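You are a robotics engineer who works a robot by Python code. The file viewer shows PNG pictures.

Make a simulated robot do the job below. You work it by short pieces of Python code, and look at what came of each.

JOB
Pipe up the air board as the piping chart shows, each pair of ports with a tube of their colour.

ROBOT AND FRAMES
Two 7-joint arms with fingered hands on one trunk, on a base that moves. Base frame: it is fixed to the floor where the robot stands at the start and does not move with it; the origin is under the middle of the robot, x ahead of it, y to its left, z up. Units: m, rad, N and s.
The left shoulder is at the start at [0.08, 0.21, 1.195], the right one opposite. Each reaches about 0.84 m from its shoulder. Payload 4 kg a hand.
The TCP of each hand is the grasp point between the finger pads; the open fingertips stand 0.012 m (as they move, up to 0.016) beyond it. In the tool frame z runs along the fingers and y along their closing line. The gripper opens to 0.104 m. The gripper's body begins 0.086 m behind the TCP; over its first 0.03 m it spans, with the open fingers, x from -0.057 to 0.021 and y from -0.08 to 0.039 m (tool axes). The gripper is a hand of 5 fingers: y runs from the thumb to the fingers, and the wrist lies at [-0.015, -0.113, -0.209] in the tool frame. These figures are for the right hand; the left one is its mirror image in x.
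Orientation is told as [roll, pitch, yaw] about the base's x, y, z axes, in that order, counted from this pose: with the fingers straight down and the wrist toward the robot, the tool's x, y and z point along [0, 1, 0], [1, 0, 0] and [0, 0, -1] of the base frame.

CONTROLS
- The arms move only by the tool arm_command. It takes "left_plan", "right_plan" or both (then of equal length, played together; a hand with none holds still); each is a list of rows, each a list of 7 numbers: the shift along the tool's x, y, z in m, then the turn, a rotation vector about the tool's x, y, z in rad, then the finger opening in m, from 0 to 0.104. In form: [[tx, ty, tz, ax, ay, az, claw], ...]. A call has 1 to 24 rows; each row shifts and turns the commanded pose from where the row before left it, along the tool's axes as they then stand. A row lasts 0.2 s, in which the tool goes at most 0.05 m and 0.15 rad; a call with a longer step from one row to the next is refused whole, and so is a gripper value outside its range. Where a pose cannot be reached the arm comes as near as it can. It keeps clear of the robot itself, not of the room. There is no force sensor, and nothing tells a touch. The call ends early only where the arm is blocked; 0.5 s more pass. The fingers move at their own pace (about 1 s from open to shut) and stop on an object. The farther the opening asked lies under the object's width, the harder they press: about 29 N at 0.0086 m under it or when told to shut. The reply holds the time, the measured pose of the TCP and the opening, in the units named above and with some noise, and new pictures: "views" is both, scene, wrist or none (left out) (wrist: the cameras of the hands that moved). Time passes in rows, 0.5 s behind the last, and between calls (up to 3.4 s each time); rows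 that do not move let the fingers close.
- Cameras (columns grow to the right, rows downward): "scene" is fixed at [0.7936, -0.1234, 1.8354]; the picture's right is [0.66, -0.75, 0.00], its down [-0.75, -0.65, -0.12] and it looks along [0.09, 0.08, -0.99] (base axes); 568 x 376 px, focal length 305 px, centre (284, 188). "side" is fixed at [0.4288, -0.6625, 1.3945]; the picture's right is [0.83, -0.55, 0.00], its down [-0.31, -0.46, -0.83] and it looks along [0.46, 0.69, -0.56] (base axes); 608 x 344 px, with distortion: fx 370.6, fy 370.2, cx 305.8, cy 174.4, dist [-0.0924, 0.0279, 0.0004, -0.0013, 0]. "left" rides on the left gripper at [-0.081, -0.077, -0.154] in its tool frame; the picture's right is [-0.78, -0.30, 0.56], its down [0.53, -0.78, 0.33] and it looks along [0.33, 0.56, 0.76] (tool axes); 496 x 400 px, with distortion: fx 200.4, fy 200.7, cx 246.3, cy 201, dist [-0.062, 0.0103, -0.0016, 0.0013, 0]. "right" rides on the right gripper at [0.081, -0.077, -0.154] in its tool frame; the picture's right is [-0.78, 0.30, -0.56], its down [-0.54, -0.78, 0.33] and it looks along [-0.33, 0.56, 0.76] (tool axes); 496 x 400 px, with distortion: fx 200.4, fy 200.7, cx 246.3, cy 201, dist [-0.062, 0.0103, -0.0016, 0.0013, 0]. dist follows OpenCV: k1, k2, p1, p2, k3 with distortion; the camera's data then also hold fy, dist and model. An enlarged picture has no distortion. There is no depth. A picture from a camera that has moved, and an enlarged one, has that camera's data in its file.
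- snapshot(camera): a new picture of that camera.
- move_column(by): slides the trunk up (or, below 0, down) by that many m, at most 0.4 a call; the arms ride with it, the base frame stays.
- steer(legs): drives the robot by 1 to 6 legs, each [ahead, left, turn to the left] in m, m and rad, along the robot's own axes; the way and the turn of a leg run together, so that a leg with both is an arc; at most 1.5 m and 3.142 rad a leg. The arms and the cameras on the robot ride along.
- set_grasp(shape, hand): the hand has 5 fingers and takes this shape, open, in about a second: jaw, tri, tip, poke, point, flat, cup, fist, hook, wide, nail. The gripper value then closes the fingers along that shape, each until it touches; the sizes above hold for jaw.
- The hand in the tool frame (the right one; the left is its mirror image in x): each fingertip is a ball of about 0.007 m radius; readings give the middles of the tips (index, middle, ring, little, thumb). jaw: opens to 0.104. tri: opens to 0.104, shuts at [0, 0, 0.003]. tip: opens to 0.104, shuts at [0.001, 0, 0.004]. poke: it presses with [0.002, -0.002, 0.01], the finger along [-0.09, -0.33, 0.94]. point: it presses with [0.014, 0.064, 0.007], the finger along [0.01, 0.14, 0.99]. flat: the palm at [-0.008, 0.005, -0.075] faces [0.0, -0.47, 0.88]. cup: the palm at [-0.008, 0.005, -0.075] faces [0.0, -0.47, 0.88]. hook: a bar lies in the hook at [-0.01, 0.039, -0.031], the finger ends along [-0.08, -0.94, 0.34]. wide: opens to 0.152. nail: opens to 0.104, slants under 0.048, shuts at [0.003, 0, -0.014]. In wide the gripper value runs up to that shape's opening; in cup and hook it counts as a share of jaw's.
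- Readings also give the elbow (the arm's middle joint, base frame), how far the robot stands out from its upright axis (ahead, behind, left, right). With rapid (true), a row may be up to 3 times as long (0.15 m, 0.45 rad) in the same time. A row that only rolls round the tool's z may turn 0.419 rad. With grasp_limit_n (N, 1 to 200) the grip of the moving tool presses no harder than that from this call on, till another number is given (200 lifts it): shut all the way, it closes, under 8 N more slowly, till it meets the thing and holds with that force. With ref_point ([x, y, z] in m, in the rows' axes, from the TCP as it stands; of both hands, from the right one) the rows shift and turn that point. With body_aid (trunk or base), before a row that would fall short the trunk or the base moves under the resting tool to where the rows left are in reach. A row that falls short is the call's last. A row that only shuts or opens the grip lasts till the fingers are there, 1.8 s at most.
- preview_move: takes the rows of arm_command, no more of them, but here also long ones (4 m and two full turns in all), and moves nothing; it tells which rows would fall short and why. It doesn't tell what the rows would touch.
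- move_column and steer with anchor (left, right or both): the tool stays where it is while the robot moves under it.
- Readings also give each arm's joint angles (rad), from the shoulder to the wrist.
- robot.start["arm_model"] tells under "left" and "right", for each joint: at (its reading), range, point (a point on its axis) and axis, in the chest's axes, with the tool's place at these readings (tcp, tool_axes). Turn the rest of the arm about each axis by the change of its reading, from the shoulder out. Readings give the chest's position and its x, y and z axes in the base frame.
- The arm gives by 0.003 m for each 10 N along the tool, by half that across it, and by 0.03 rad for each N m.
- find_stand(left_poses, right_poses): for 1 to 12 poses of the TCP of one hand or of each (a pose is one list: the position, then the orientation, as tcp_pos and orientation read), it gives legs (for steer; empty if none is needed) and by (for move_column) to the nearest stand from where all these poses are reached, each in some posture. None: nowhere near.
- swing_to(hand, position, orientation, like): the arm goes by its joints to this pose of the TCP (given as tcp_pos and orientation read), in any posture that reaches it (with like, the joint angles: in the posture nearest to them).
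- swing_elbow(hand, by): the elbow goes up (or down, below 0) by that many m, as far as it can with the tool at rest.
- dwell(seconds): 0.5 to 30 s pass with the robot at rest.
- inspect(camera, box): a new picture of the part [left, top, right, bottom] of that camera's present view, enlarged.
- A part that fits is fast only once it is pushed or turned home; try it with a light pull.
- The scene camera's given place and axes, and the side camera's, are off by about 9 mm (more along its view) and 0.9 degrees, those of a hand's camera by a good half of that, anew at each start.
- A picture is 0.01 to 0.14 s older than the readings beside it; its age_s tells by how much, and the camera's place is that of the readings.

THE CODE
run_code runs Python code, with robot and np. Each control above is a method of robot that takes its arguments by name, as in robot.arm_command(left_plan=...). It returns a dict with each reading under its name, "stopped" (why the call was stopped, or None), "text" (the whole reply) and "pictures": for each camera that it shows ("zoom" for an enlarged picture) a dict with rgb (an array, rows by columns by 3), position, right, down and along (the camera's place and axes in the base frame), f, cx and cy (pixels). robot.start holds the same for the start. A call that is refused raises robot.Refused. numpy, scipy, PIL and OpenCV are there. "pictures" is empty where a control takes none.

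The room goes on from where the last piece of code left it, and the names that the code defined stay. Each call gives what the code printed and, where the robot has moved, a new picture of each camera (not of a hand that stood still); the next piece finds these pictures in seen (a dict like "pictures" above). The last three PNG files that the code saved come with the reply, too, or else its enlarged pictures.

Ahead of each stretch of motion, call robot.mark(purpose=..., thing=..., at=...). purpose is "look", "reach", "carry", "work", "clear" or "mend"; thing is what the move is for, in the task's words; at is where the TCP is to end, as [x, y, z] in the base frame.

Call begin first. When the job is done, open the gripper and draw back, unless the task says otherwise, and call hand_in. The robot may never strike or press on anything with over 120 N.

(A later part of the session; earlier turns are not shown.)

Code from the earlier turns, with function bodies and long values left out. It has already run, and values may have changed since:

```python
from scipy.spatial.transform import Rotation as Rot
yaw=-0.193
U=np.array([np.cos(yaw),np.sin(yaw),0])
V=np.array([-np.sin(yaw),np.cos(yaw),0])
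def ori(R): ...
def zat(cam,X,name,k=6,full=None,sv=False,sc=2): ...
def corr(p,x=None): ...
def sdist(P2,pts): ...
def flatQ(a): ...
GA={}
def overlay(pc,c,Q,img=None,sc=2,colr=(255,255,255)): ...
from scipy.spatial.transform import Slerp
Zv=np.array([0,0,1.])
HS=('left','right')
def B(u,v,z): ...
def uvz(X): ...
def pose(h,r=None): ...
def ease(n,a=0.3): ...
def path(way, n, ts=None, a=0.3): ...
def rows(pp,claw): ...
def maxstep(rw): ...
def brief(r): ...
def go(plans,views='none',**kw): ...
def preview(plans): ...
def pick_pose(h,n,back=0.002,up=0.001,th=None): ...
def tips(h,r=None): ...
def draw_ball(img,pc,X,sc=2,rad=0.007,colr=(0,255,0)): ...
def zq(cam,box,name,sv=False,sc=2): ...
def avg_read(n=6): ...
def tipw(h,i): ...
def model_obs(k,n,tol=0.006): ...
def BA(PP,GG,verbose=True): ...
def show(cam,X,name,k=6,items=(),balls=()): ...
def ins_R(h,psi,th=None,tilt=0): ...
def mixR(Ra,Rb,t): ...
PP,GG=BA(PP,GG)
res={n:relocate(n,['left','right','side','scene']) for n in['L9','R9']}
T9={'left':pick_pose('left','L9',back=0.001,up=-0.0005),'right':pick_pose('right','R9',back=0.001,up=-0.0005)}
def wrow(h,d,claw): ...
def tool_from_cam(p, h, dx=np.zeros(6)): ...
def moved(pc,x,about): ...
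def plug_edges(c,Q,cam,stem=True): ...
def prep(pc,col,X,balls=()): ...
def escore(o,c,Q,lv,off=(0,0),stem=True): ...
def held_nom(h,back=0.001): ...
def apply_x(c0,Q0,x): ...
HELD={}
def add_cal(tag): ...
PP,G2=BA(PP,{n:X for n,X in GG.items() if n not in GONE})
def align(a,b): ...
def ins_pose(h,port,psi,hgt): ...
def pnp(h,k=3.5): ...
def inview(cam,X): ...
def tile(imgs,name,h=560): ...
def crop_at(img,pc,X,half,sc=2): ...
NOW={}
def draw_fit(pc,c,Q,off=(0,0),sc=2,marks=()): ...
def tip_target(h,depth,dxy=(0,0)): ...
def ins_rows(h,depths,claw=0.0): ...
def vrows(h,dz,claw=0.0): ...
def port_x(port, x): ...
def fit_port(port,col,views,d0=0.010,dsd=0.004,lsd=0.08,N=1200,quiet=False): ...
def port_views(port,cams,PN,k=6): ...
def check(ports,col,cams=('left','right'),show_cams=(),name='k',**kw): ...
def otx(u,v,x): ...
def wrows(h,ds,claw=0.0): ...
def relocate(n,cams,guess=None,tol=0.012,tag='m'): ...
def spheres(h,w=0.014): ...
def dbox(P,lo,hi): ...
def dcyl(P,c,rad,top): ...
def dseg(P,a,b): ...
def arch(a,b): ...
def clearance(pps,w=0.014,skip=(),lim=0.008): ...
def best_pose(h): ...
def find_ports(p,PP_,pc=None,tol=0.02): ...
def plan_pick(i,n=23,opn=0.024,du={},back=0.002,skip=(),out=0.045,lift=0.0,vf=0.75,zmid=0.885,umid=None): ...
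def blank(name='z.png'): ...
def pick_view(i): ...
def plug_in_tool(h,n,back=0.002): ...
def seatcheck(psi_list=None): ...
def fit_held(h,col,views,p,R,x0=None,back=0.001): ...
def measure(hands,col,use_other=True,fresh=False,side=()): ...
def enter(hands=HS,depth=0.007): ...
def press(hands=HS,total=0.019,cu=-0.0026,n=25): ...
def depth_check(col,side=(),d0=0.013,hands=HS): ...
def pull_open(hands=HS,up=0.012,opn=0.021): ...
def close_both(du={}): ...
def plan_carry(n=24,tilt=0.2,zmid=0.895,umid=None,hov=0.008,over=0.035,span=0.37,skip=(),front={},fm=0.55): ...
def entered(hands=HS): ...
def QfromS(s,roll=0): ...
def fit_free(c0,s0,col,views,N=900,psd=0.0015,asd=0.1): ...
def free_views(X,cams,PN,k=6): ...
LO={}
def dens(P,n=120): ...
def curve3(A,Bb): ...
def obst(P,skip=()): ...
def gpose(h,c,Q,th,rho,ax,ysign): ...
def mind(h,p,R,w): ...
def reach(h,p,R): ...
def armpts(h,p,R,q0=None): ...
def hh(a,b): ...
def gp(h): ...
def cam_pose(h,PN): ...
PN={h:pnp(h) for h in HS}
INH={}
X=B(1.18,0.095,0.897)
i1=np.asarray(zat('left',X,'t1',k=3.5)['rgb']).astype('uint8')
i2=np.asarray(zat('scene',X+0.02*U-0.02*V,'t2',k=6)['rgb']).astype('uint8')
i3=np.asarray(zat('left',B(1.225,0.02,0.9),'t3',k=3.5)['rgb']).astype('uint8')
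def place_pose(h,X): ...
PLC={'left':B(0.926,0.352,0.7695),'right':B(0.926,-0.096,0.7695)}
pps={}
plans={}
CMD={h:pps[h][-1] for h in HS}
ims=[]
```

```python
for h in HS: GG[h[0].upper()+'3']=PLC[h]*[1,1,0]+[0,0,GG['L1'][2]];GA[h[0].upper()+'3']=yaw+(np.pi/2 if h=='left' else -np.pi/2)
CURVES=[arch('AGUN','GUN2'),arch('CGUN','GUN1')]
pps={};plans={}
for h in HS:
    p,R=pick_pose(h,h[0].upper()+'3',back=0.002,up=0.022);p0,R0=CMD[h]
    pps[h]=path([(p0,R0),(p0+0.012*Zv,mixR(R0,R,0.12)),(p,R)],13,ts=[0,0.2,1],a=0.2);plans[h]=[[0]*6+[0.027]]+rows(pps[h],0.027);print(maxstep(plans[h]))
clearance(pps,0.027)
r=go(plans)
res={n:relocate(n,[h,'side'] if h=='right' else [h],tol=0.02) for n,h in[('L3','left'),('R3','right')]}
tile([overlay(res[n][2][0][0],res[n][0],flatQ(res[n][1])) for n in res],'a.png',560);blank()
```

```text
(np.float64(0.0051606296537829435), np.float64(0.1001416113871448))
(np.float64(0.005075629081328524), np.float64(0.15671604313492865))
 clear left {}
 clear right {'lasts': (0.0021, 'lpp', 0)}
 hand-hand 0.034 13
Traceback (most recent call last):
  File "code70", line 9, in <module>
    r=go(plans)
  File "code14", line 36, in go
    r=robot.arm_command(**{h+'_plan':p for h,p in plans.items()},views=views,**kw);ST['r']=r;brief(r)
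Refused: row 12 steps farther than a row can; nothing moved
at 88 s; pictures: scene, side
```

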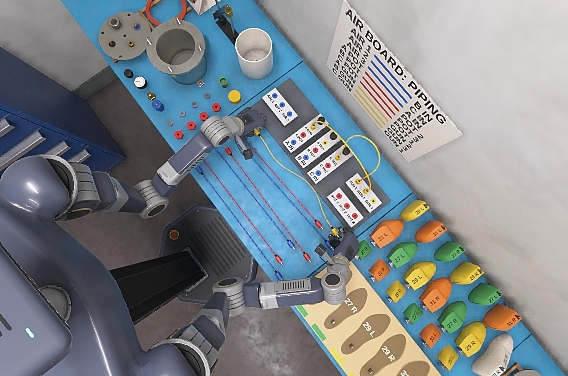

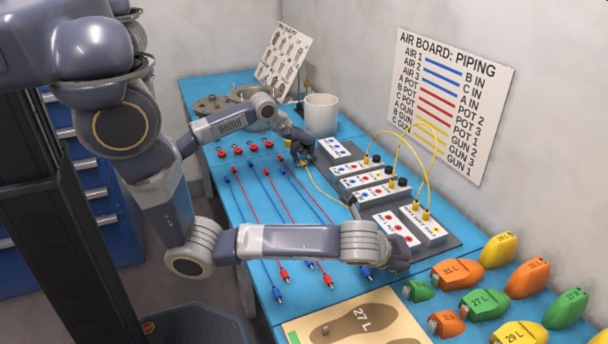

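```python
for h in HS:
    p,R=pick_pose(h,h[0].upper()+'3',back=0.002,up=0.022);p0,R0=CMD[h]
    pps[h]=path([(p0,R0),(p0+0.012*Zv,mixR(R0,R,0.14)),(p,R)],15,ts=[0,0.2,1],a=0.2);plans[h]=[[0]*6+[0.027]]+rows(pps[h],0.027);print(maxstep(plans[h]))
r=go(plans)
res={n:relocate(n,[h,'side'] if h=='right' else [h],tol=0.02) for n,h in[('L3','left'),('R3','right')]}
tile([overlay(res[n][2][0][0],res[n][0],flatQ(res[n][1])) for n in res if res[n]],'a.png',560);show('scene',B(0.93,0.13,0.77),'b',3);blank()
```

```text
(np.float64(0.004575145454523311), np.float64(0.07997453504702995))
(np.float64(0.004552090457331737), np.float64(0.1251556921295463))
t 93.0 stopped None chest [0.4331, 0.0674, 1.1939]
  left uvz [0.9283 0.3461 0.7901] ori [0.874, -0.002, -0.189] w 0.0273 tips [-0.0002, 0.0206, 0.0033] [0.0, -0.0213, 0.0035] elb [0.55 0.33 0.9 ]
  right uvz [ 0.9259 -0.0921  0.7913] ori [-0.872, 0.0, -0.191] w 0.027 tips [-0.0002, 0.0202, 0.0039] [0.0006, -0.0205, 0.0027] elb [ 0.53 -0.03  0.9 ]
["left joints allow a turn about the tool's z of: [2.443, -1.396]", "right joints allow a turn about the tool's z of: [1.571, -2.618]"]
L3 not seen
R3 ['side'] moved [-1.3 -1.7  0. ] turn -18.2 inl 0.86
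at 93 s; pictures: scene, right, left, side, a.png, b.png, z.png
```

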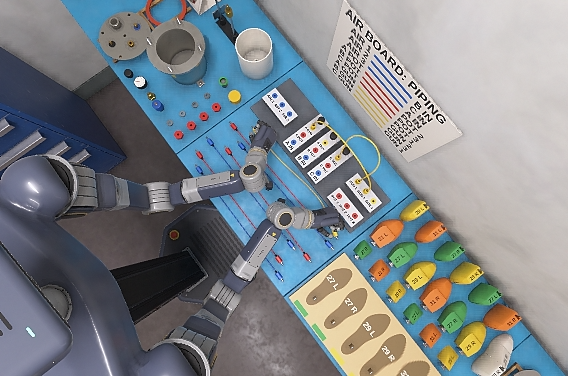

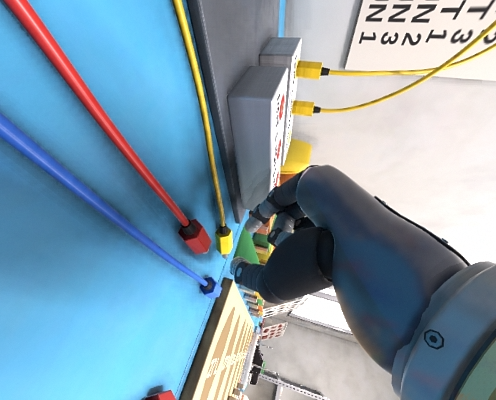

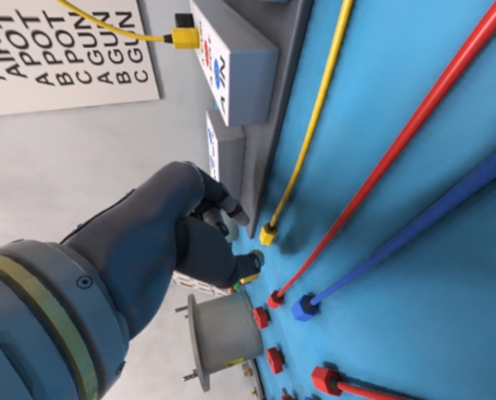

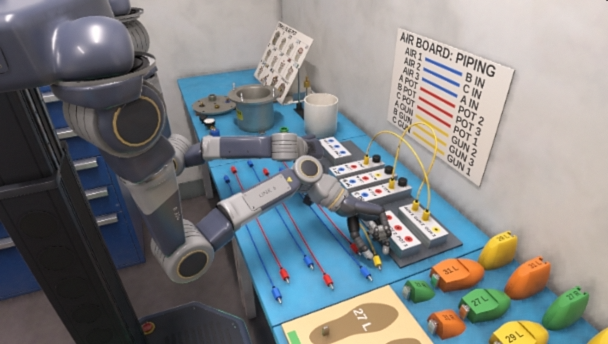

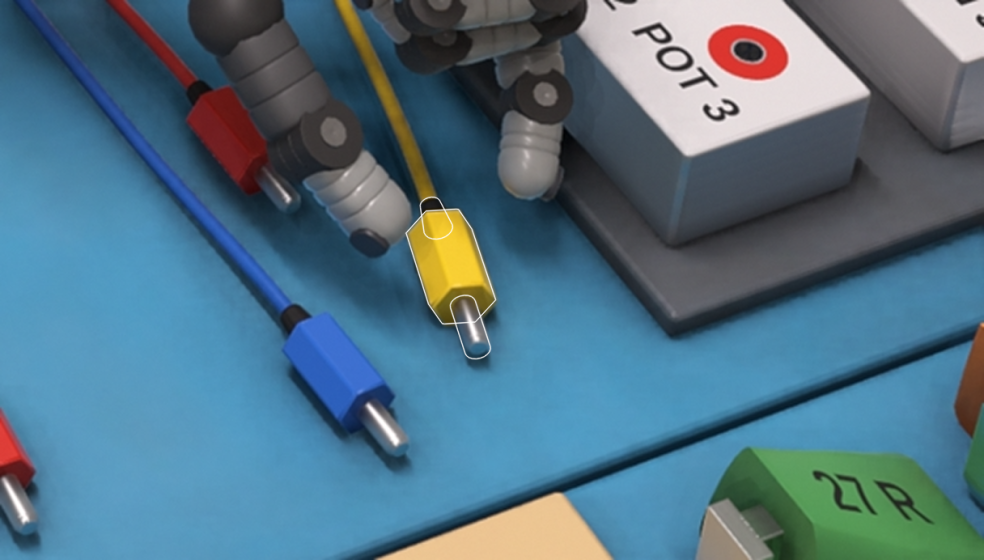

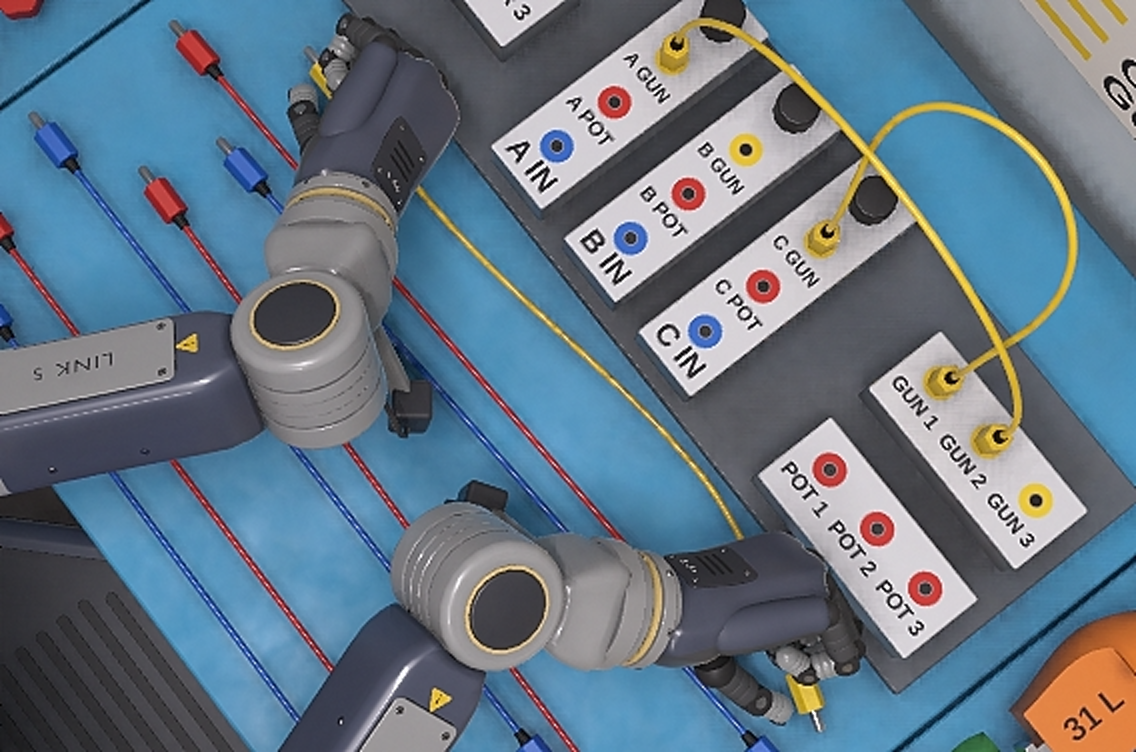

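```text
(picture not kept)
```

```python
GG['R3'],GA['R3']=res['R3'][:2]
PN={h:pnp(h) for h in HS}
for h,cams in[('left',('left','scene')),('right',('right','side','scene'))]:
    n=h[0].upper()+'3';c=GG[n];vs=free_views(c,cams,PN);c2,Q2=fit_free(c,flatQ(GA[n])[:,0],'y',vs,N=900,psd=0.002 if h=='left' else 0.0007,asd=0.1 if h=='left' else 0.03);LO[h]=(c2,Q2)
    tile([crop_at(draw_fit(v,c2,Q2,sc=3),v,c,0.035,3) for v in vs],f'd_{h}.png',420)
for dy in(0,-5,-8,-12,-18):
    GA['tmp']=yaw-np.pi/2+np.radians(dy);GG['tmp']=GG['R3'];p,R=pick_pose('right','tmp',up=-0.002);del GG['tmp'],GA['tmp']
    nm,C,rad=spheres('right',0.026);P=np.array([uvz(x) for x in p+C@R.T]);o=obst(P);print(dy,{k:(round(float((d-rad).min()),4),nm[(d-rad).argmin()]) for k,d in o.items() if (d-rad).min()<0.006})
blank()
```

```text
left pnp 1 ports; shift [ 0.3 -1.4 -0.7] rot [ 0.3  0.1 -0.1] rms mm 0.04
right pnp 1 ports; shift [-0.7 -1.3 -0.4] rot [-0.1  0.1 -0.1] rms mm 0.04
centre [0.928  0.3518 0.7672] stem dir [ 0.0075  0.9999 -0.0092] tip [0.9282 0.3778 0.7669] roll 0 score [75, 75] offs [0.  0.2 0.2 0.1]
centre [ 0.925  -0.0979  0.7668] stem dir [-0.3027 -0.953   0.0099] tip [ 0.9171 -0.1227  0.767 ] roll -2 score [161, 161] offs [ 0.3 -0.3  0.1  0.1 -0.2  0.3]
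0 {}
-5 {'R8': (0.0052, 'tip')}
-8 {'R8': (0.0043, 'tip')}
-12 {'blkPOT': (0.0041, 'ipip'), 'R8': (0.0033, 'tip')}
-18 {'blkPOT': (0.0014, 'ipip'), 'R8': (0.0025, 'tip')}
at 93 s; pictures: d_left.png, d_right.png, z.png
```

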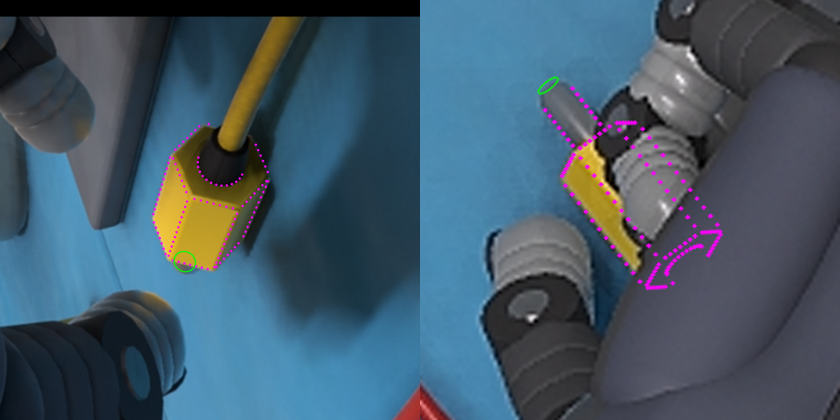

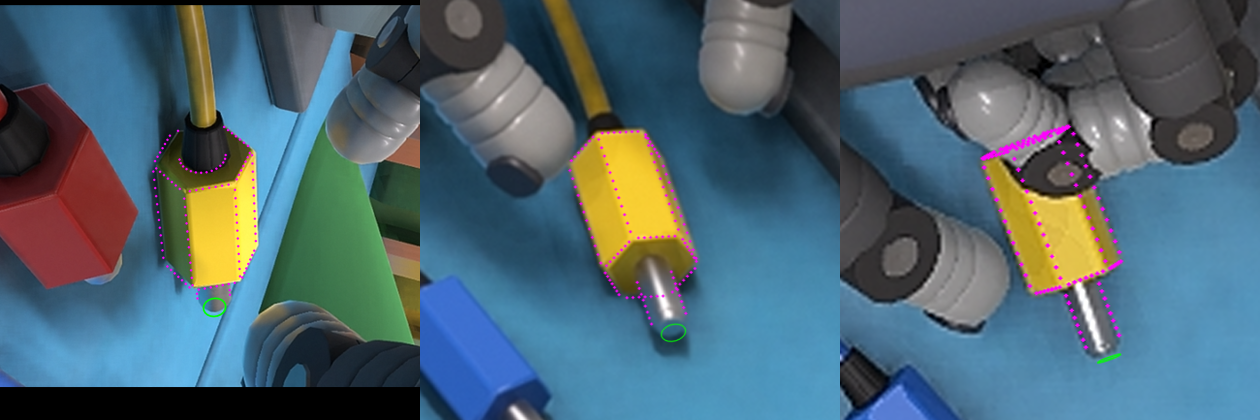

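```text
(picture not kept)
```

```python
for h in HS:
    n=h[0].upper()+'3';GG[n]=LO[h][0]*[1,1,0]+[0,0,0.7674];s=LO[h][1][:,0];GA[n]=np.arctan2(s[1],s[0])
pps={};plans={}
for h in HS:
    n=h[0].upper()+'3';a0=GA[n]
    if h=='right': GA[n]=yaw-np.pi/2+np.radians(-13.5)
    p,R=pick_pose(h,n,back=0.002,up=-0.0022);GA[n]=a0;T9[h]=(p,R);p0=0.5*(cam_pose(h,PN)[0]+pose(h)[0]);R0=pose(h)[1]
    pps[h]=path([(p0,R0),(p+0.014*Zv,R),(p,R)],6,ts=[0,0.55,1]);plans[h]=rows(pps[h],0.024);print(maxstep(plans[h]))
clearance(pps,0.024)
r=go(plans,grasp_limit_n=8)
pick_view(3)
D={h:plug_in_tool(h,h[0].upper()+'3') for h in HS};blank()
```

```text
(np.float64(0.006461228200520974), np.float64(0.005455192944947736))
(np.float64(0.006416503220676219), np.float64(0.110347589241339))
 clear left {'table': (0.0042, 'idip', 6)}
 clear right {'blkPOT': (0.0035, 'ipip', 6), 'R8': (0.0034, 'tip', 6), 'table': (0.0042, 'idip', 6)}
 hand-hand 0.02 3
t 94.5 stopped None chest [0.4304, 0.0685, 1.1947]
  left uvz [0.9282 0.3474 0.7698] ori [0.874, -0.003, -0.207] w 0.0248 tips [-0.0001, 0.0176, 0.0038] [0.0005, -0.0199, 0.0032] elb [0.54 0.33 0.9 ]
  right uvz [ 0.9252 -0.0936  0.7699] ori [-0.874, -0.008, -0.427] w 0.0259 tips [0.0003, 0.0177, 0.0038] [-0.0008, -0.0195, 0.0018] elb [ 0.56 -0.    0.91]
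["left joints allow a turn about the tool's z of: [2.269, -1.396]", "right joints allow a turn about the tool's z of: [1.047, -2.269]"]
left tips-plug [[17.8, -1.9, -0.1], [-19.7, -1.4, 0.7]]
right tips-plug [[16.8, -2.4, -0.0], [-19.2, 7.0, 1.8]]
left L3 plug - pinch mm (u,v,z) [-0.   1.7 -0. ] cam-based tcp [0.9292 0.3474 0.7687] img shift [ 0.7 -1. ]
right R3 plug - pinch mm (u,v,z) [ 0.8 -2.8  0.1] cam-based tcp [ 0.9251 -0.0927  0.769 ] img shift [-0.2 -0.5]
at 94 s; pictures: scene, right, left, side, a.png, z.png
```

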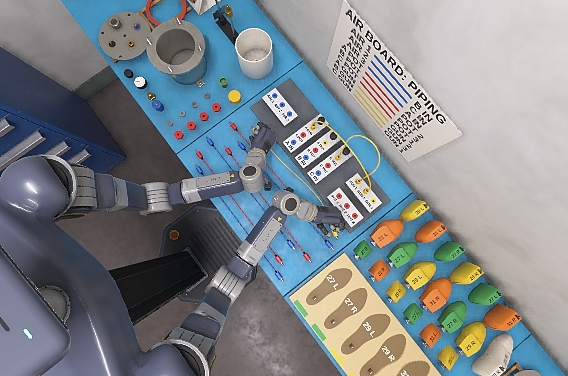

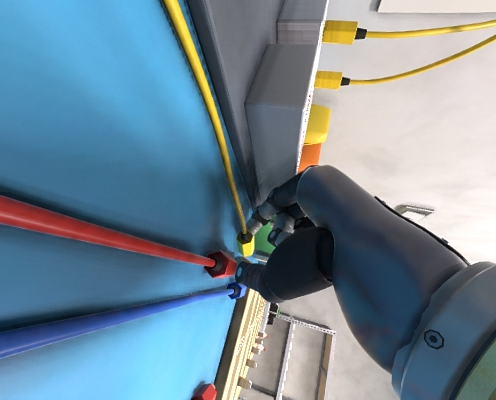

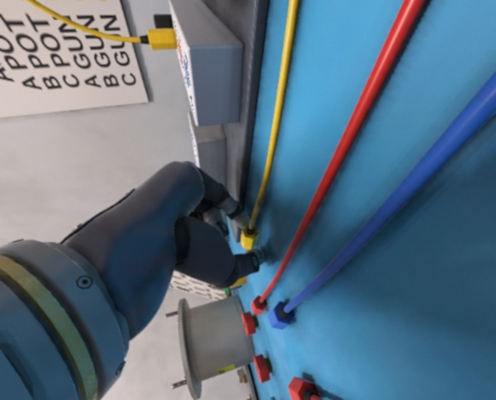

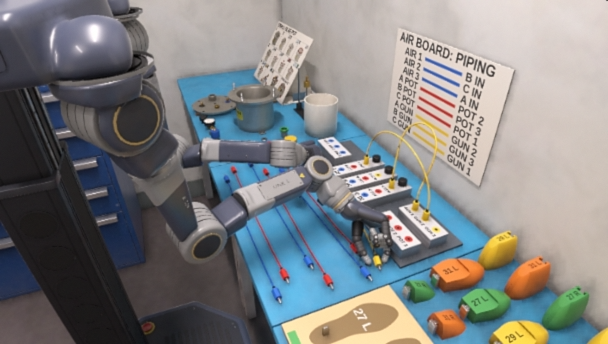

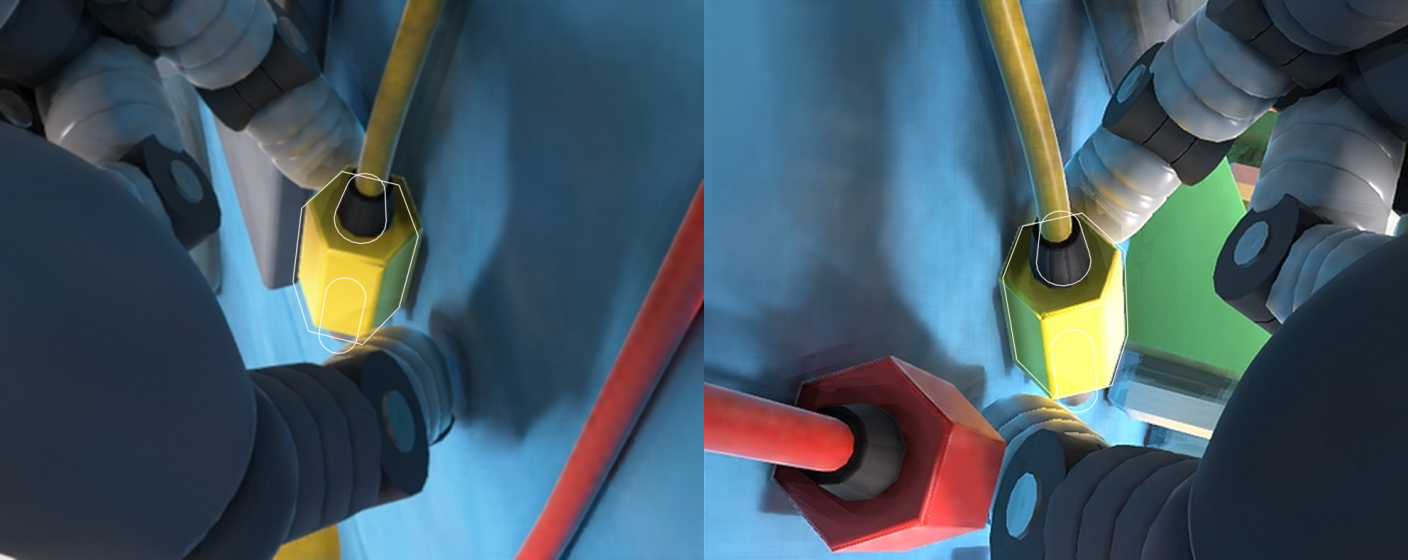

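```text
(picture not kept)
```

```python
r=close_both()
DEFX={'left':np.array([0.001,0,0.0015,0,0.025,-0.015]),'right':np.array([0.0018,0,-0.0012,0,-0.04,0])}
PORT={'left':'BGUN','right':'GUN3'};PSI={'left':np.radians(57),'right':np.radians(32)}
plans=plan_carry(umid=0.975,zmid=0.90,tilt=0.1,over={'left':0.02,'right':0.03},front={'left':0.028,'right':0.018},fm=0.52);seatcheck()
ok=all(maxstep(p)[1]<0.15 for p in plans.values()) and all(0.024<np.linalg.norm(np.subtract(r[h+'_fingertips'][0],r[h+'_fingertips'][4]))<0.033 for h in HS)
print(ok)
if ok:
    robot.mark(purpose='carry',thing='yellow tube, B GUN to GUN 3',at=ins_pose('right',PORT['right'],PSI['right'],-0.014)[0].tolist())
    r=go(plans);measure(HS,'y',fresh=True)
```

```text
t 95.4 stopped None chest [0.4327, 0.0688, 1.1947]
  left uvz [0.9297 0.3459 0.7701] ori [0.877, -0.008, -0.21] w 0.0087 tips [0.0002, 0.0149, 0.0048] [0.0002, -0.014, 0.0027] elb [0.54 0.33 0.9 ]
  right uvz [ 0.9277 -0.0929  0.7704] ori [-0.876, -0.009, -0.429] w 0.007 tips [-0.0004, 0.0128, 0.0046] [0.0005, -0.0149, 0.0029] elb [ 0.56 -0.01  0.91]
["left joints allow a turn about the tool's z of: [2.269, -1.396]", "right joints allow a turn about the tool's z of: [1.047, -2.269]"]
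left tip gap 0.029
right tip gap 0.0278
left (np.float64(0.020329705565456914), np.float64(0.15251955461413294))
right (np.float64(0.01736631327437305), np.float64(0.13729710979956736))
 clear left {'table': (0.0042, 'idip', 0)}
 clear right {'blkPOT': (0.0052, 'ipp', 0), 'R8': (0.0057, 'tip', 0), 'table': (0.0042, 'idip', 0)}
 hand-hand 0.02 0
 clear left {'tube0': (0.0109, 'ipp', 0), 'blkA': (0.0096, 'lpip', 2), 'blkB': (0.0028, 'tt', 2), 'knob0.16': (0.0114, 'it', 2)}
 clear right {'blkGUN': (0.0038, 'tt', 2)}
 hand-hand 0.163 0
False
at 95 s; pictures: scene, right, left, side
```

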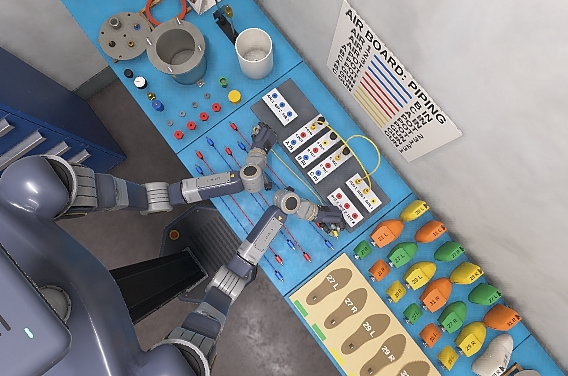

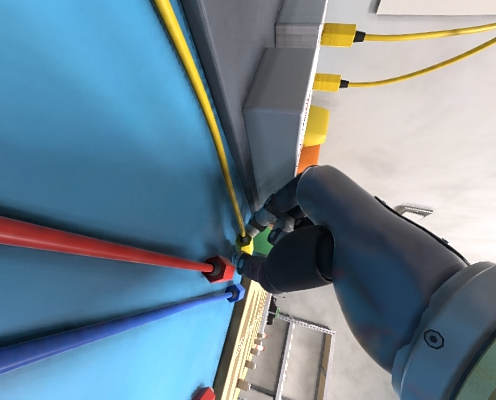

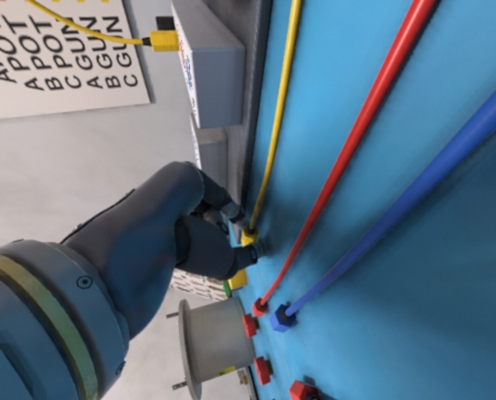

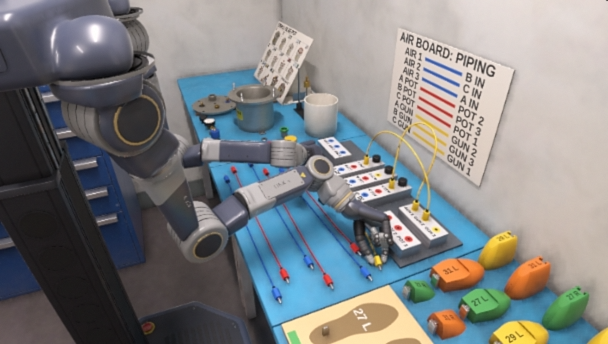

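```python
def retime(dn,n):
    N=len(next(iter(dn.values())))-1;st=np.zeros(N)
    for h,pp in dn.items():
        a=np.array(rows(pp,0));st=np.maximum(st,np.maximum(np.linalg.norm(a[:,:3],axis=1)/0.046,np.linalg.norm(a[:,3:6],axis=1)/0.143))
    lo,hi=0,n/N
    for _ in range(40):
        m=(lo+hi)/2
        if np.maximum(st,m).sum()>n: hi=m
        else: lo=m
    c=np.r_[0,np.cumsum(np.maximum(st,lo))];idx=np.interp(np.linspace(0,c[-1],n+1),c,np.arange(N+1));out={}
    for h,pp in dn.items():
        P=np.array([x[0] for x in pp]);S=Slerp(np.arange(N+1),Rot.from_matrix(np.array([x[1] for x in pp])))(np.clip(idx,0,N)).as_matrix()
        out[h]=[(np.array([np.interp(i,np.arange(N+1),P[:,k]) for k in range(3)]),R) for i,R in zip(idx,S)]
    return out
def plan_carry(n=24,tilt=0.1,zmid=0.895,umid=None,hov=0.008,over=0.03,span=0.37,skip=(),front={},fm=0.53,vc=None):
    pps={};E={}
    for h in HS:
        c,Q=apply_x(*held_nom(h),DEFX[h]);HELD[h]=(c,Q,DEFX[h]);E[h]=ins_pose(h,PORT[h],PSI[h],hov)
    v0={h:uvz(T9[h][0])[1] for h in HS};v1={h:uvz(E[h][0])[1] for h in HS}
    s0=v0['left']-v0['right'];s1=v1['left']-v1['right'];sp=min(span,0.5*(s0+s1)+0.03);vc=0.25*(sum(v0.values())+sum(v1.values())) if vc is None else vc
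    for h in HS:
        sg=1 if h=='left' else -1;p0,R0=T9[h];p,R=E[h];Rt=Rot.from_rotvec(V*tilt).as_matrix()
        um=umid or 0.55*uvz(p0)[0]+0.45*uvz(p)[0];ov=over[h] if isinstance(over,dict) else over
        pps[h]=path([(p0,R0),(p0+0.035*Zv-sg*0.005*V,mixR(R0,R,0.06)),(B(um,vc+sg*sp/2,zmid),Rt@mixR(R0,R,fm)),(p+ov*Zv-front.get(h,0)*U,R),(p,R)],120,ts=[0,0.13,0.5,0.87,1],a=0.15)
    pps=retime(pps,n);plans={h:rows(pps[h],0.0) for h in HS};print([np.round(maxstep(p),3) for p in plans.values()])
    clearance(pps,0.014,skip=skip)
    return plans
plans=plan_carry(umid=0.975,zmid=0.90,tilt=0.1,over={'left':0.02,'right':0.03},front={'left':0.028,'right':0.018},fm=0.52)
robot.mark(purpose='carry',thing='yellow tube, B GUN to GUN 3',at=ins_pose('right',PORT['right'],PSI['right'],-0.014)[0].tolist())
r=go(plans);measure(HS,'y',fresh=True)
```

```text
[array([0.02 , 0.143]), array([0.017, 0.129])]
 clear left {'table': (0.0042, 'idip', 0)}
 clear right {'blkPOT': (0.0052, 'ipp', 0), 'R8': (0.0057, 'tip', 0), 'table': (0.0042, 'idip', 0)}
 hand-hand 0.02 0
t 100.7 stopped None chest [0.4327, 0.0686, 1.196]
  left uvz [1.0829 0.1658 0.8394] ori [-0.728, -0.017, 0.795] w 0.0097 tips [-0.0002, 0.0132, 0.0051] [-0.0001, -0.0129, 0.0031] elb [0.61 0.26 0.94]
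  right uvz [ 1.087  -0.0967  0.8385] ori [0.736, 0.001, -0.751] w 0.0072 tips [0.001, 0.0121, 0.0054] [0.0005, -0.0145, 0.0021] elb [ 0.66 -0.    0.95]
["left joints allow a turn about the tool's z of: [1.222, -1.92]", "right joints allow a turn about the tool's z of: [1.745, -1.396]"]
left pnp 5 ports; shift [-2.3  1.3 -0.3] rot [-0.2  0.1 -0.6] rms mm 0.05
right pnp 5 ports; shift [-1.2  0.1  0.6] rot [ 0.6 -0.   0.9] rms mm 0.05
left shift mm [ 1.2 -0.3  3. ] roll,pitch,yaw deg [-14.9   3.2   0. ] offs [] score [53.1, 53.1, 52.6]
  == left BGUN tip-port mm (u,v,z) [ 0.5 -0.7  8. ] lean deg [-0.7  1.6]
right shift mm [ 2.  -0.8 -1.4] roll,pitch,yaw deg [ 9.  -1.  -1.4] offs [] score [55.6, 53.9, 53.9]
  == right GUN3 tip-port mm (u,v,z) [-1.3  1.8  7.4] lean deg [-0.7  1.7]
at 101 s; pictures: scene, right, left, side, m_left.png, m_right.png, z.png
```

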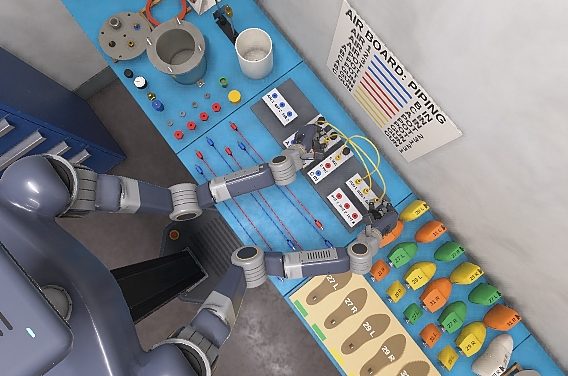

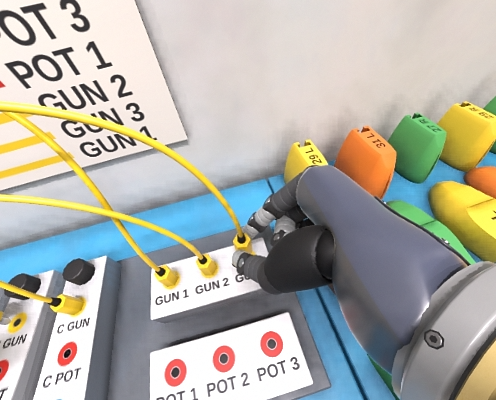

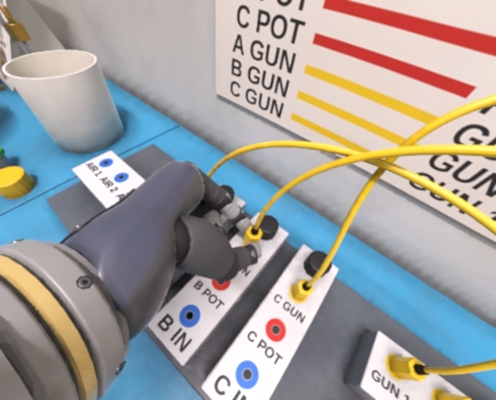

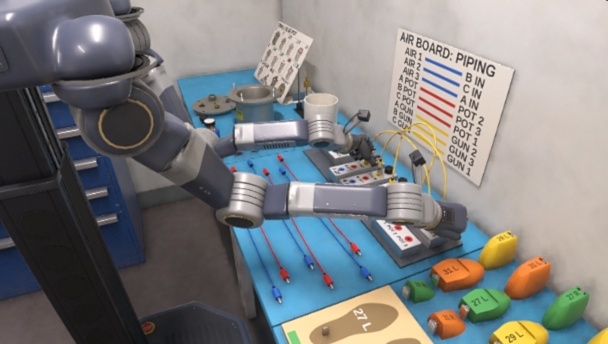

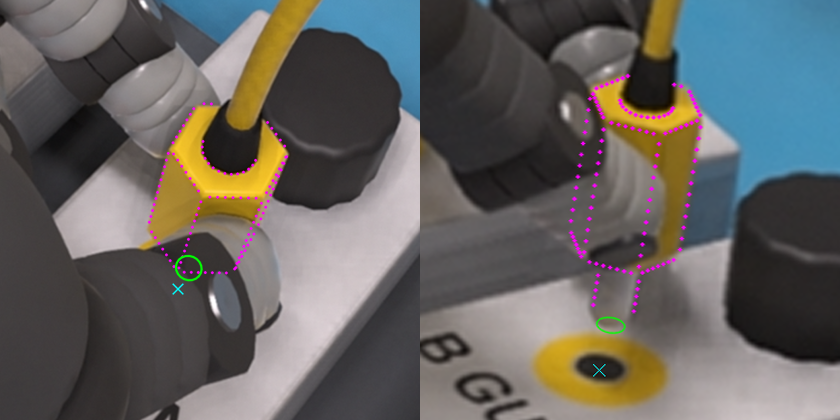

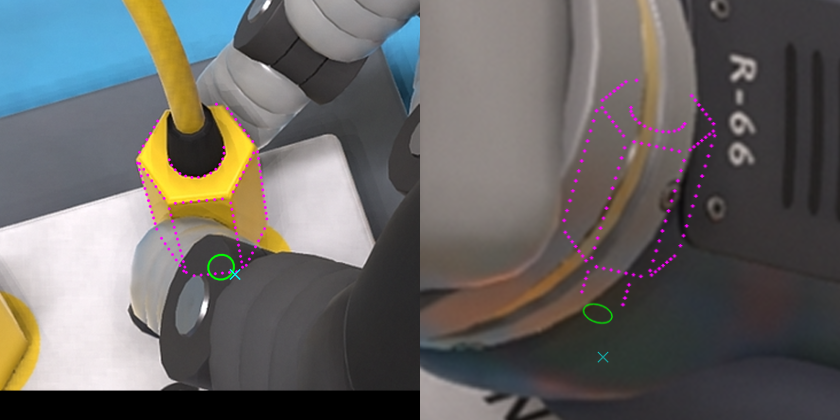

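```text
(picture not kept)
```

```python
def enter(hands=HS,depth=0.0095):
    plans={h:ins_rows(h,[-0.005,-0.002,0.001,0.004,0.007,depth]) for h in hands};return go(plans,grasp_limit_n=8)
robot.mark(purpose='work',thing='yellow tube, B GUN and GUN 3',at=tip_target('right',0.014)[0].tolist())
r=enter()
measure(HS,'y');entered()
```

```text
t 102.4 stopped None chest [0.4322, 0.0689, 1.196]
  left uvz [1.0815 0.1672 0.8208] ori [-0.752, 0.004, 0.796] w 0.0106 tips [-0.0018, 0.0061, 0.0021] [0.0003, -0.0079, 0.0007] elb [0.61 0.26 0.94]
  right uvz [ 1.0892 -0.0973  0.8249] ori [0.721, -0.027, -0.753] w 0.0064 tips [0.001, 0.0121, 0.0054] [0.0017, -0.0126, 0.0036] elb [ 0.66 -0.    0.95]
["left joints allow a turn about the tool's z of: [1.047, -2.094]", "right joints allow a turn about the tool's z of: [1.745, -1.396]"]
left pnp 6 ports; shift [-1.6  0.7 -0.4] rot [-0.4  0.1  0.2] rms mm 0.04
right pnp 4 ports; shift [ 0.6 -0.7 -0.2] rot [ 0.  -0.1 -0.2] rms mm 0.04
left shift mm [ 1.6 -0.8  2.2] roll,pitch,yaw deg [27.1 -5.1 -0.1] offs [] score [14.0, 14.0, 13.3]
  == left BGUN tip-port mm (u,v,z) [  1.5  -2.1 -10. ] lean deg [ 6.6 -4.7]
right shift mm [ 1.8  0.6 -1.8] roll,pitch,yaw deg [20.7 -2.5 -0.5] offs [] score [52.3, 52.3, 43.5]
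  == right GUN3 tip-port mm (u,v,z) [ 2.1 -1.4 -7.3] lean deg [ 0.2 -1.6]
entered False
at 104 s; pictures: scene, right, left, side, m_left.png, m_right.png, z.png
```

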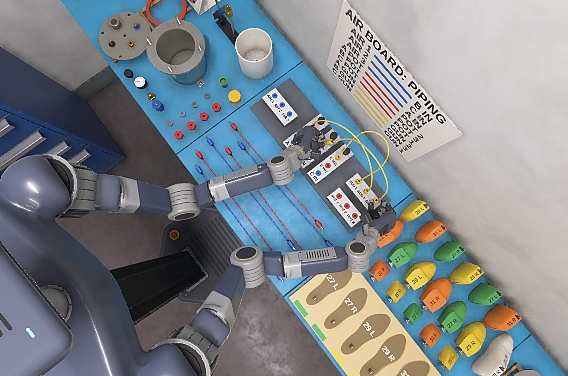

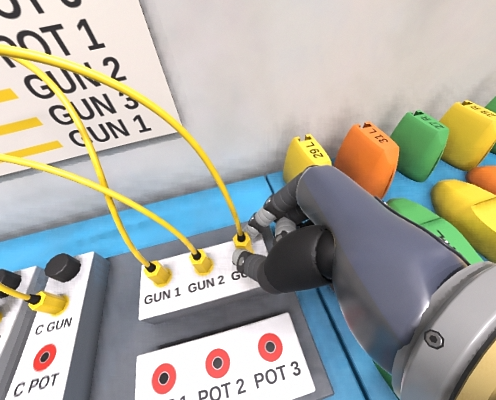

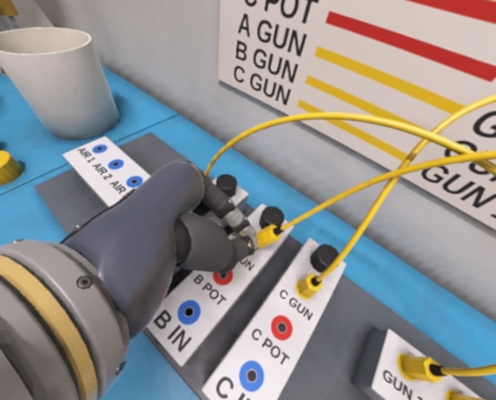

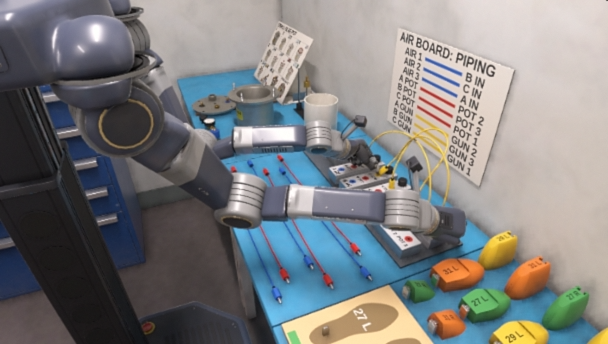

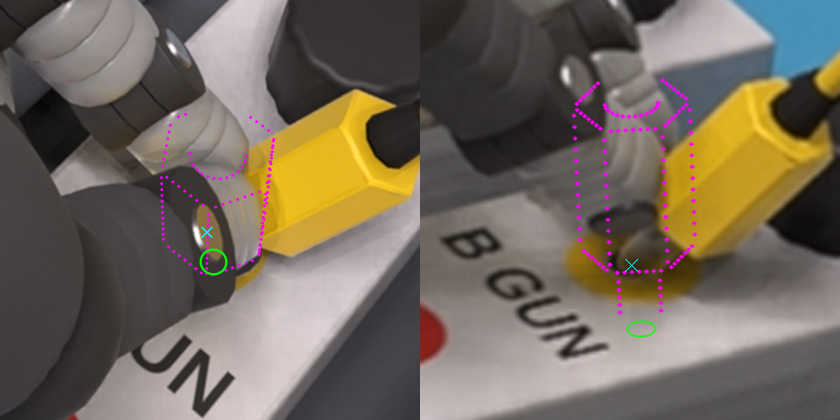

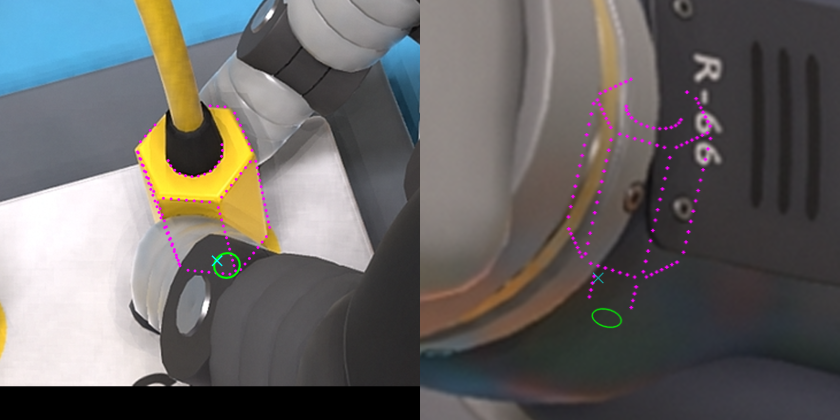

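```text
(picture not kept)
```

```python
PN={h:pnp(h) for h in HS}
vs=port_views('GUN3',('right',),PN);c,Q,x=fit_port('GUN3','y',vs,d0=0.005,dsd=0.002,lsd=0.05,N=900)
p,R=cam_pose('right',PN);c0,Q0=held_nom('right');print('in hand',(Q0.T@(R.T@(c-p)-c0)*1e3).round(1))
NOW['right']=dict(p=p,R=R,tip=c+0.026*Q[:,0],s=Q[:,0])
tile([crop_at(draw_fit(v,c,Q,marks=[PP['GUN3']],sc=3),v,c,0.028,3) for v in vs+port_views('GUN3',('scene',),PN)],'d_right.png',500)
s0=B(-0.5,0.42,-0.76);s0/=np.linalg.norm(s0);c0=PP['BGUN']-s0*0.022
vs=free_views(c0,('left','side','scene'),PN);LO['left']=fit_free(c0,s0,'y',vs,N=1200,psd=0.002,asd=0.13)
tile([crop_at(draw_fit(v,*LO['left'],sc=3),v,c0,0.035,3) for v in vs],'d_left.png',450)
show('scene',B(1.13,0.04,0.83),'a',3.2);
```

```text
left pnp 6 ports; shift [-1.6  0.7 -0.5] rot [-0.5  0.1  0. ] rms mm 0.05
right pnp 4 ports; shift [ 0.6 -0.7 -0.2] rot [ 0.  -0.2 -0.2] rms mm 0.04
  ## GUN3 off mm [ 0.3 -0.2] depth 6.2 lean [-1.5  0.2] roll -9 offs [ 0.  -0.1] score [52, 52] alt depth 6.2
in hand [ 0.6 -0.6 -1.6]
centre [1.095  0.1543 0.8203] stem dir [-0.3186  0.4024 -0.8582] tip [1.0867 0.1648 0.798 ] roll -25 score [178, 177] offs [ 0.   0.3 -0.2 -0.1  0.1  0.2]
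at 104 s; pictures: d_right.png, d_left.png, a.png
```

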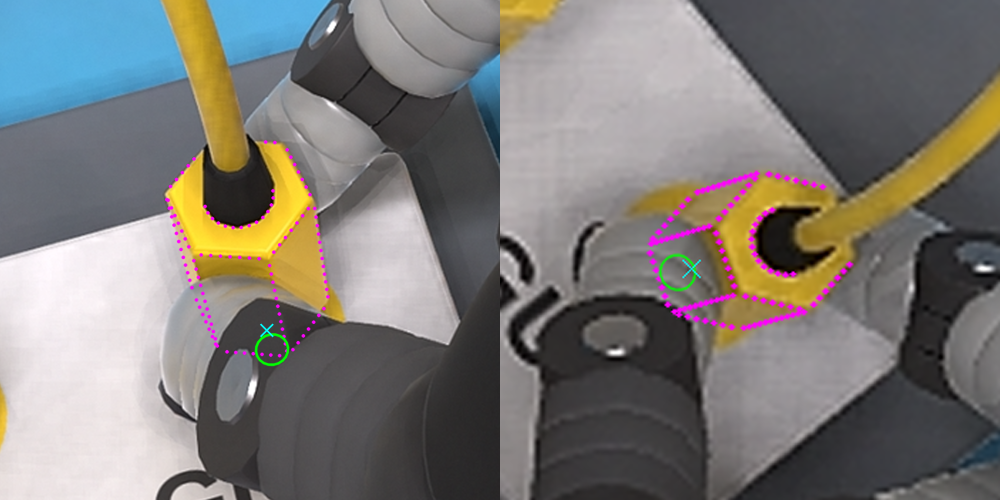

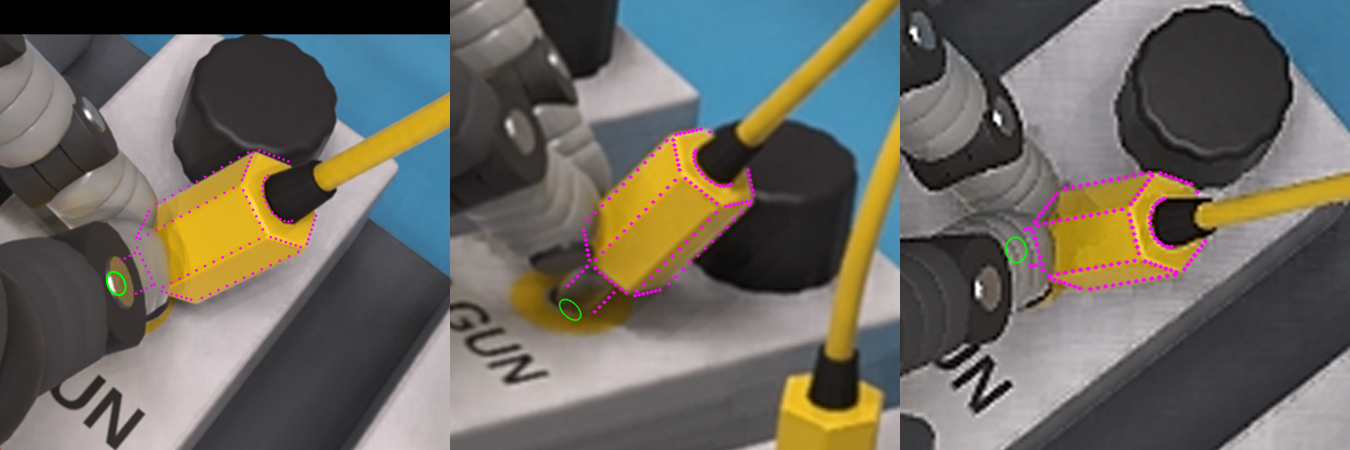

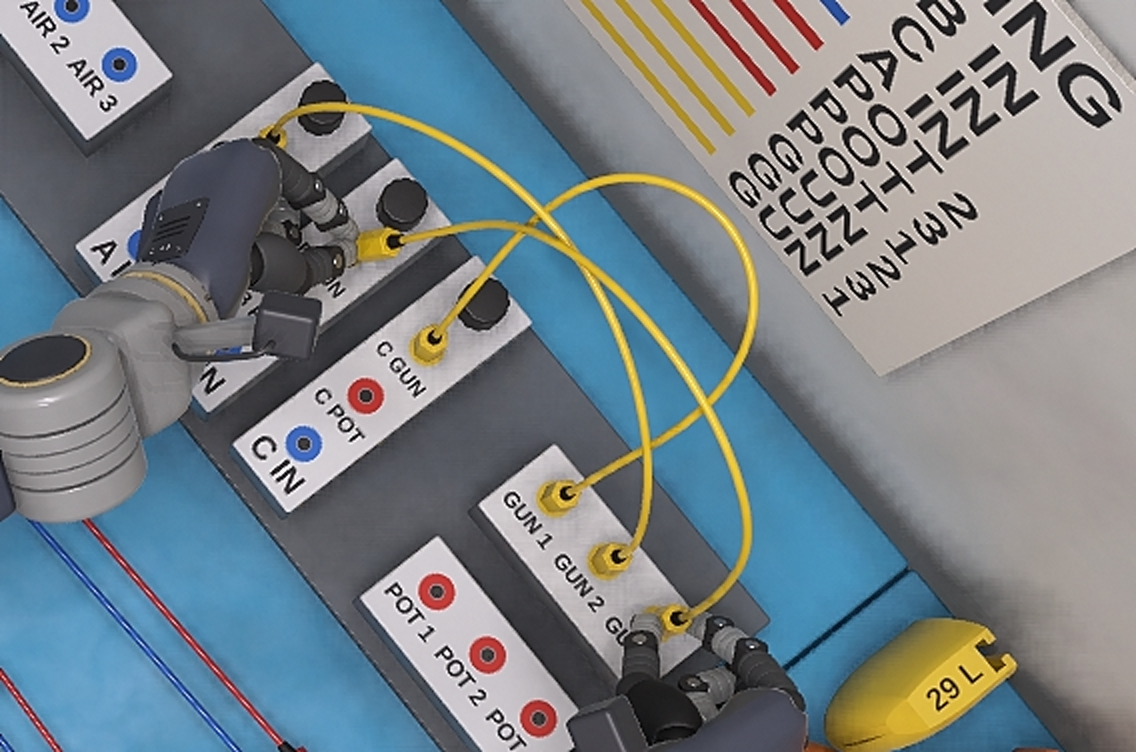

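```python
robot.mark(purpose='work',thing='yellow tube, GUN 3',at=tip_target('right',0.014)[0].tolist())
r=press(('right',),total=0.017,n=23)
PN={h:pnp(h) for h in HS}
vs=port_views('GUN3',('right','scene'),PN);c,Q,x=fit_port('GUN3','y',vs,d0=0.012,dsd=0.002,lsd=0.04,N=900)
tile([crop_at(draw_fit(v,c,Q,marks=[PP['GUN3']],sc=3),v,c,0.028,3) for v in vs],'d_right.png',500)
c0,Q0=LO['left'];vs=free_views(c0,('left','side','scene'),PN);LO['left']=fit_free(c0,Q0[:,0],'y',vs,N=700,psd=0.001,asd=0.08)
tile([crop_at(draw_fit(v,*LO['left'],sc=3),v,c0,0.035,3) for v in vs],'d_left.png',450);blank()
```

```text
t 105.5 stopped None chest [0.4314, 0.0686, 1.1948]
  left uvz [1.0814 0.1684 0.8222] ori [-0.752, 0.004, 0.796] w 0.0 tips [-0.0024, 0.0042, 0.0038] [-0.0001, -0.006, 0.0018] elb [0.61 0.26 0.94]
  right uvz [ 1.0867 -0.0974  0.8145] ori [0.73, -0.038, -0.755] w 0.0057 tips [0.0009, 0.0108, 0.0049] [0.0023, -0.0102, 0.0015] elb [ 0.65 -0.    0.95]
["right joints allow a turn about the tool's z of: [1.745, -1.222]"]
left pnp 6 ports; shift [-1.4  0.1  0.6] rot [ 0.3 -0.   1.1] rms mm 0.05
right pnp 4 ports; shift [0.6 0.1 0.1] rot [ 0.4 -0.2 -0. ] rms mm 0.05
  ## GUN3 off mm [ 0.5 -0.3] depth 14.0 lean [1.7 1.8] roll -9 offs [ 0.1 -0.1  0.1 -0. ] score [96, 95] alt depth 13.2
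centre [1.0936 0.1538 0.8209] stem dir [-0.2541  0.414  -0.8741] tip [1.087  0.1645 0.7982] roll -20 score [182, 180] offs [-0.2  0.3 -0.3 -0.2  0.   0.1]
at 106 s; pictures: scene, right, side, d_right.png, d_left.png, z.png
```

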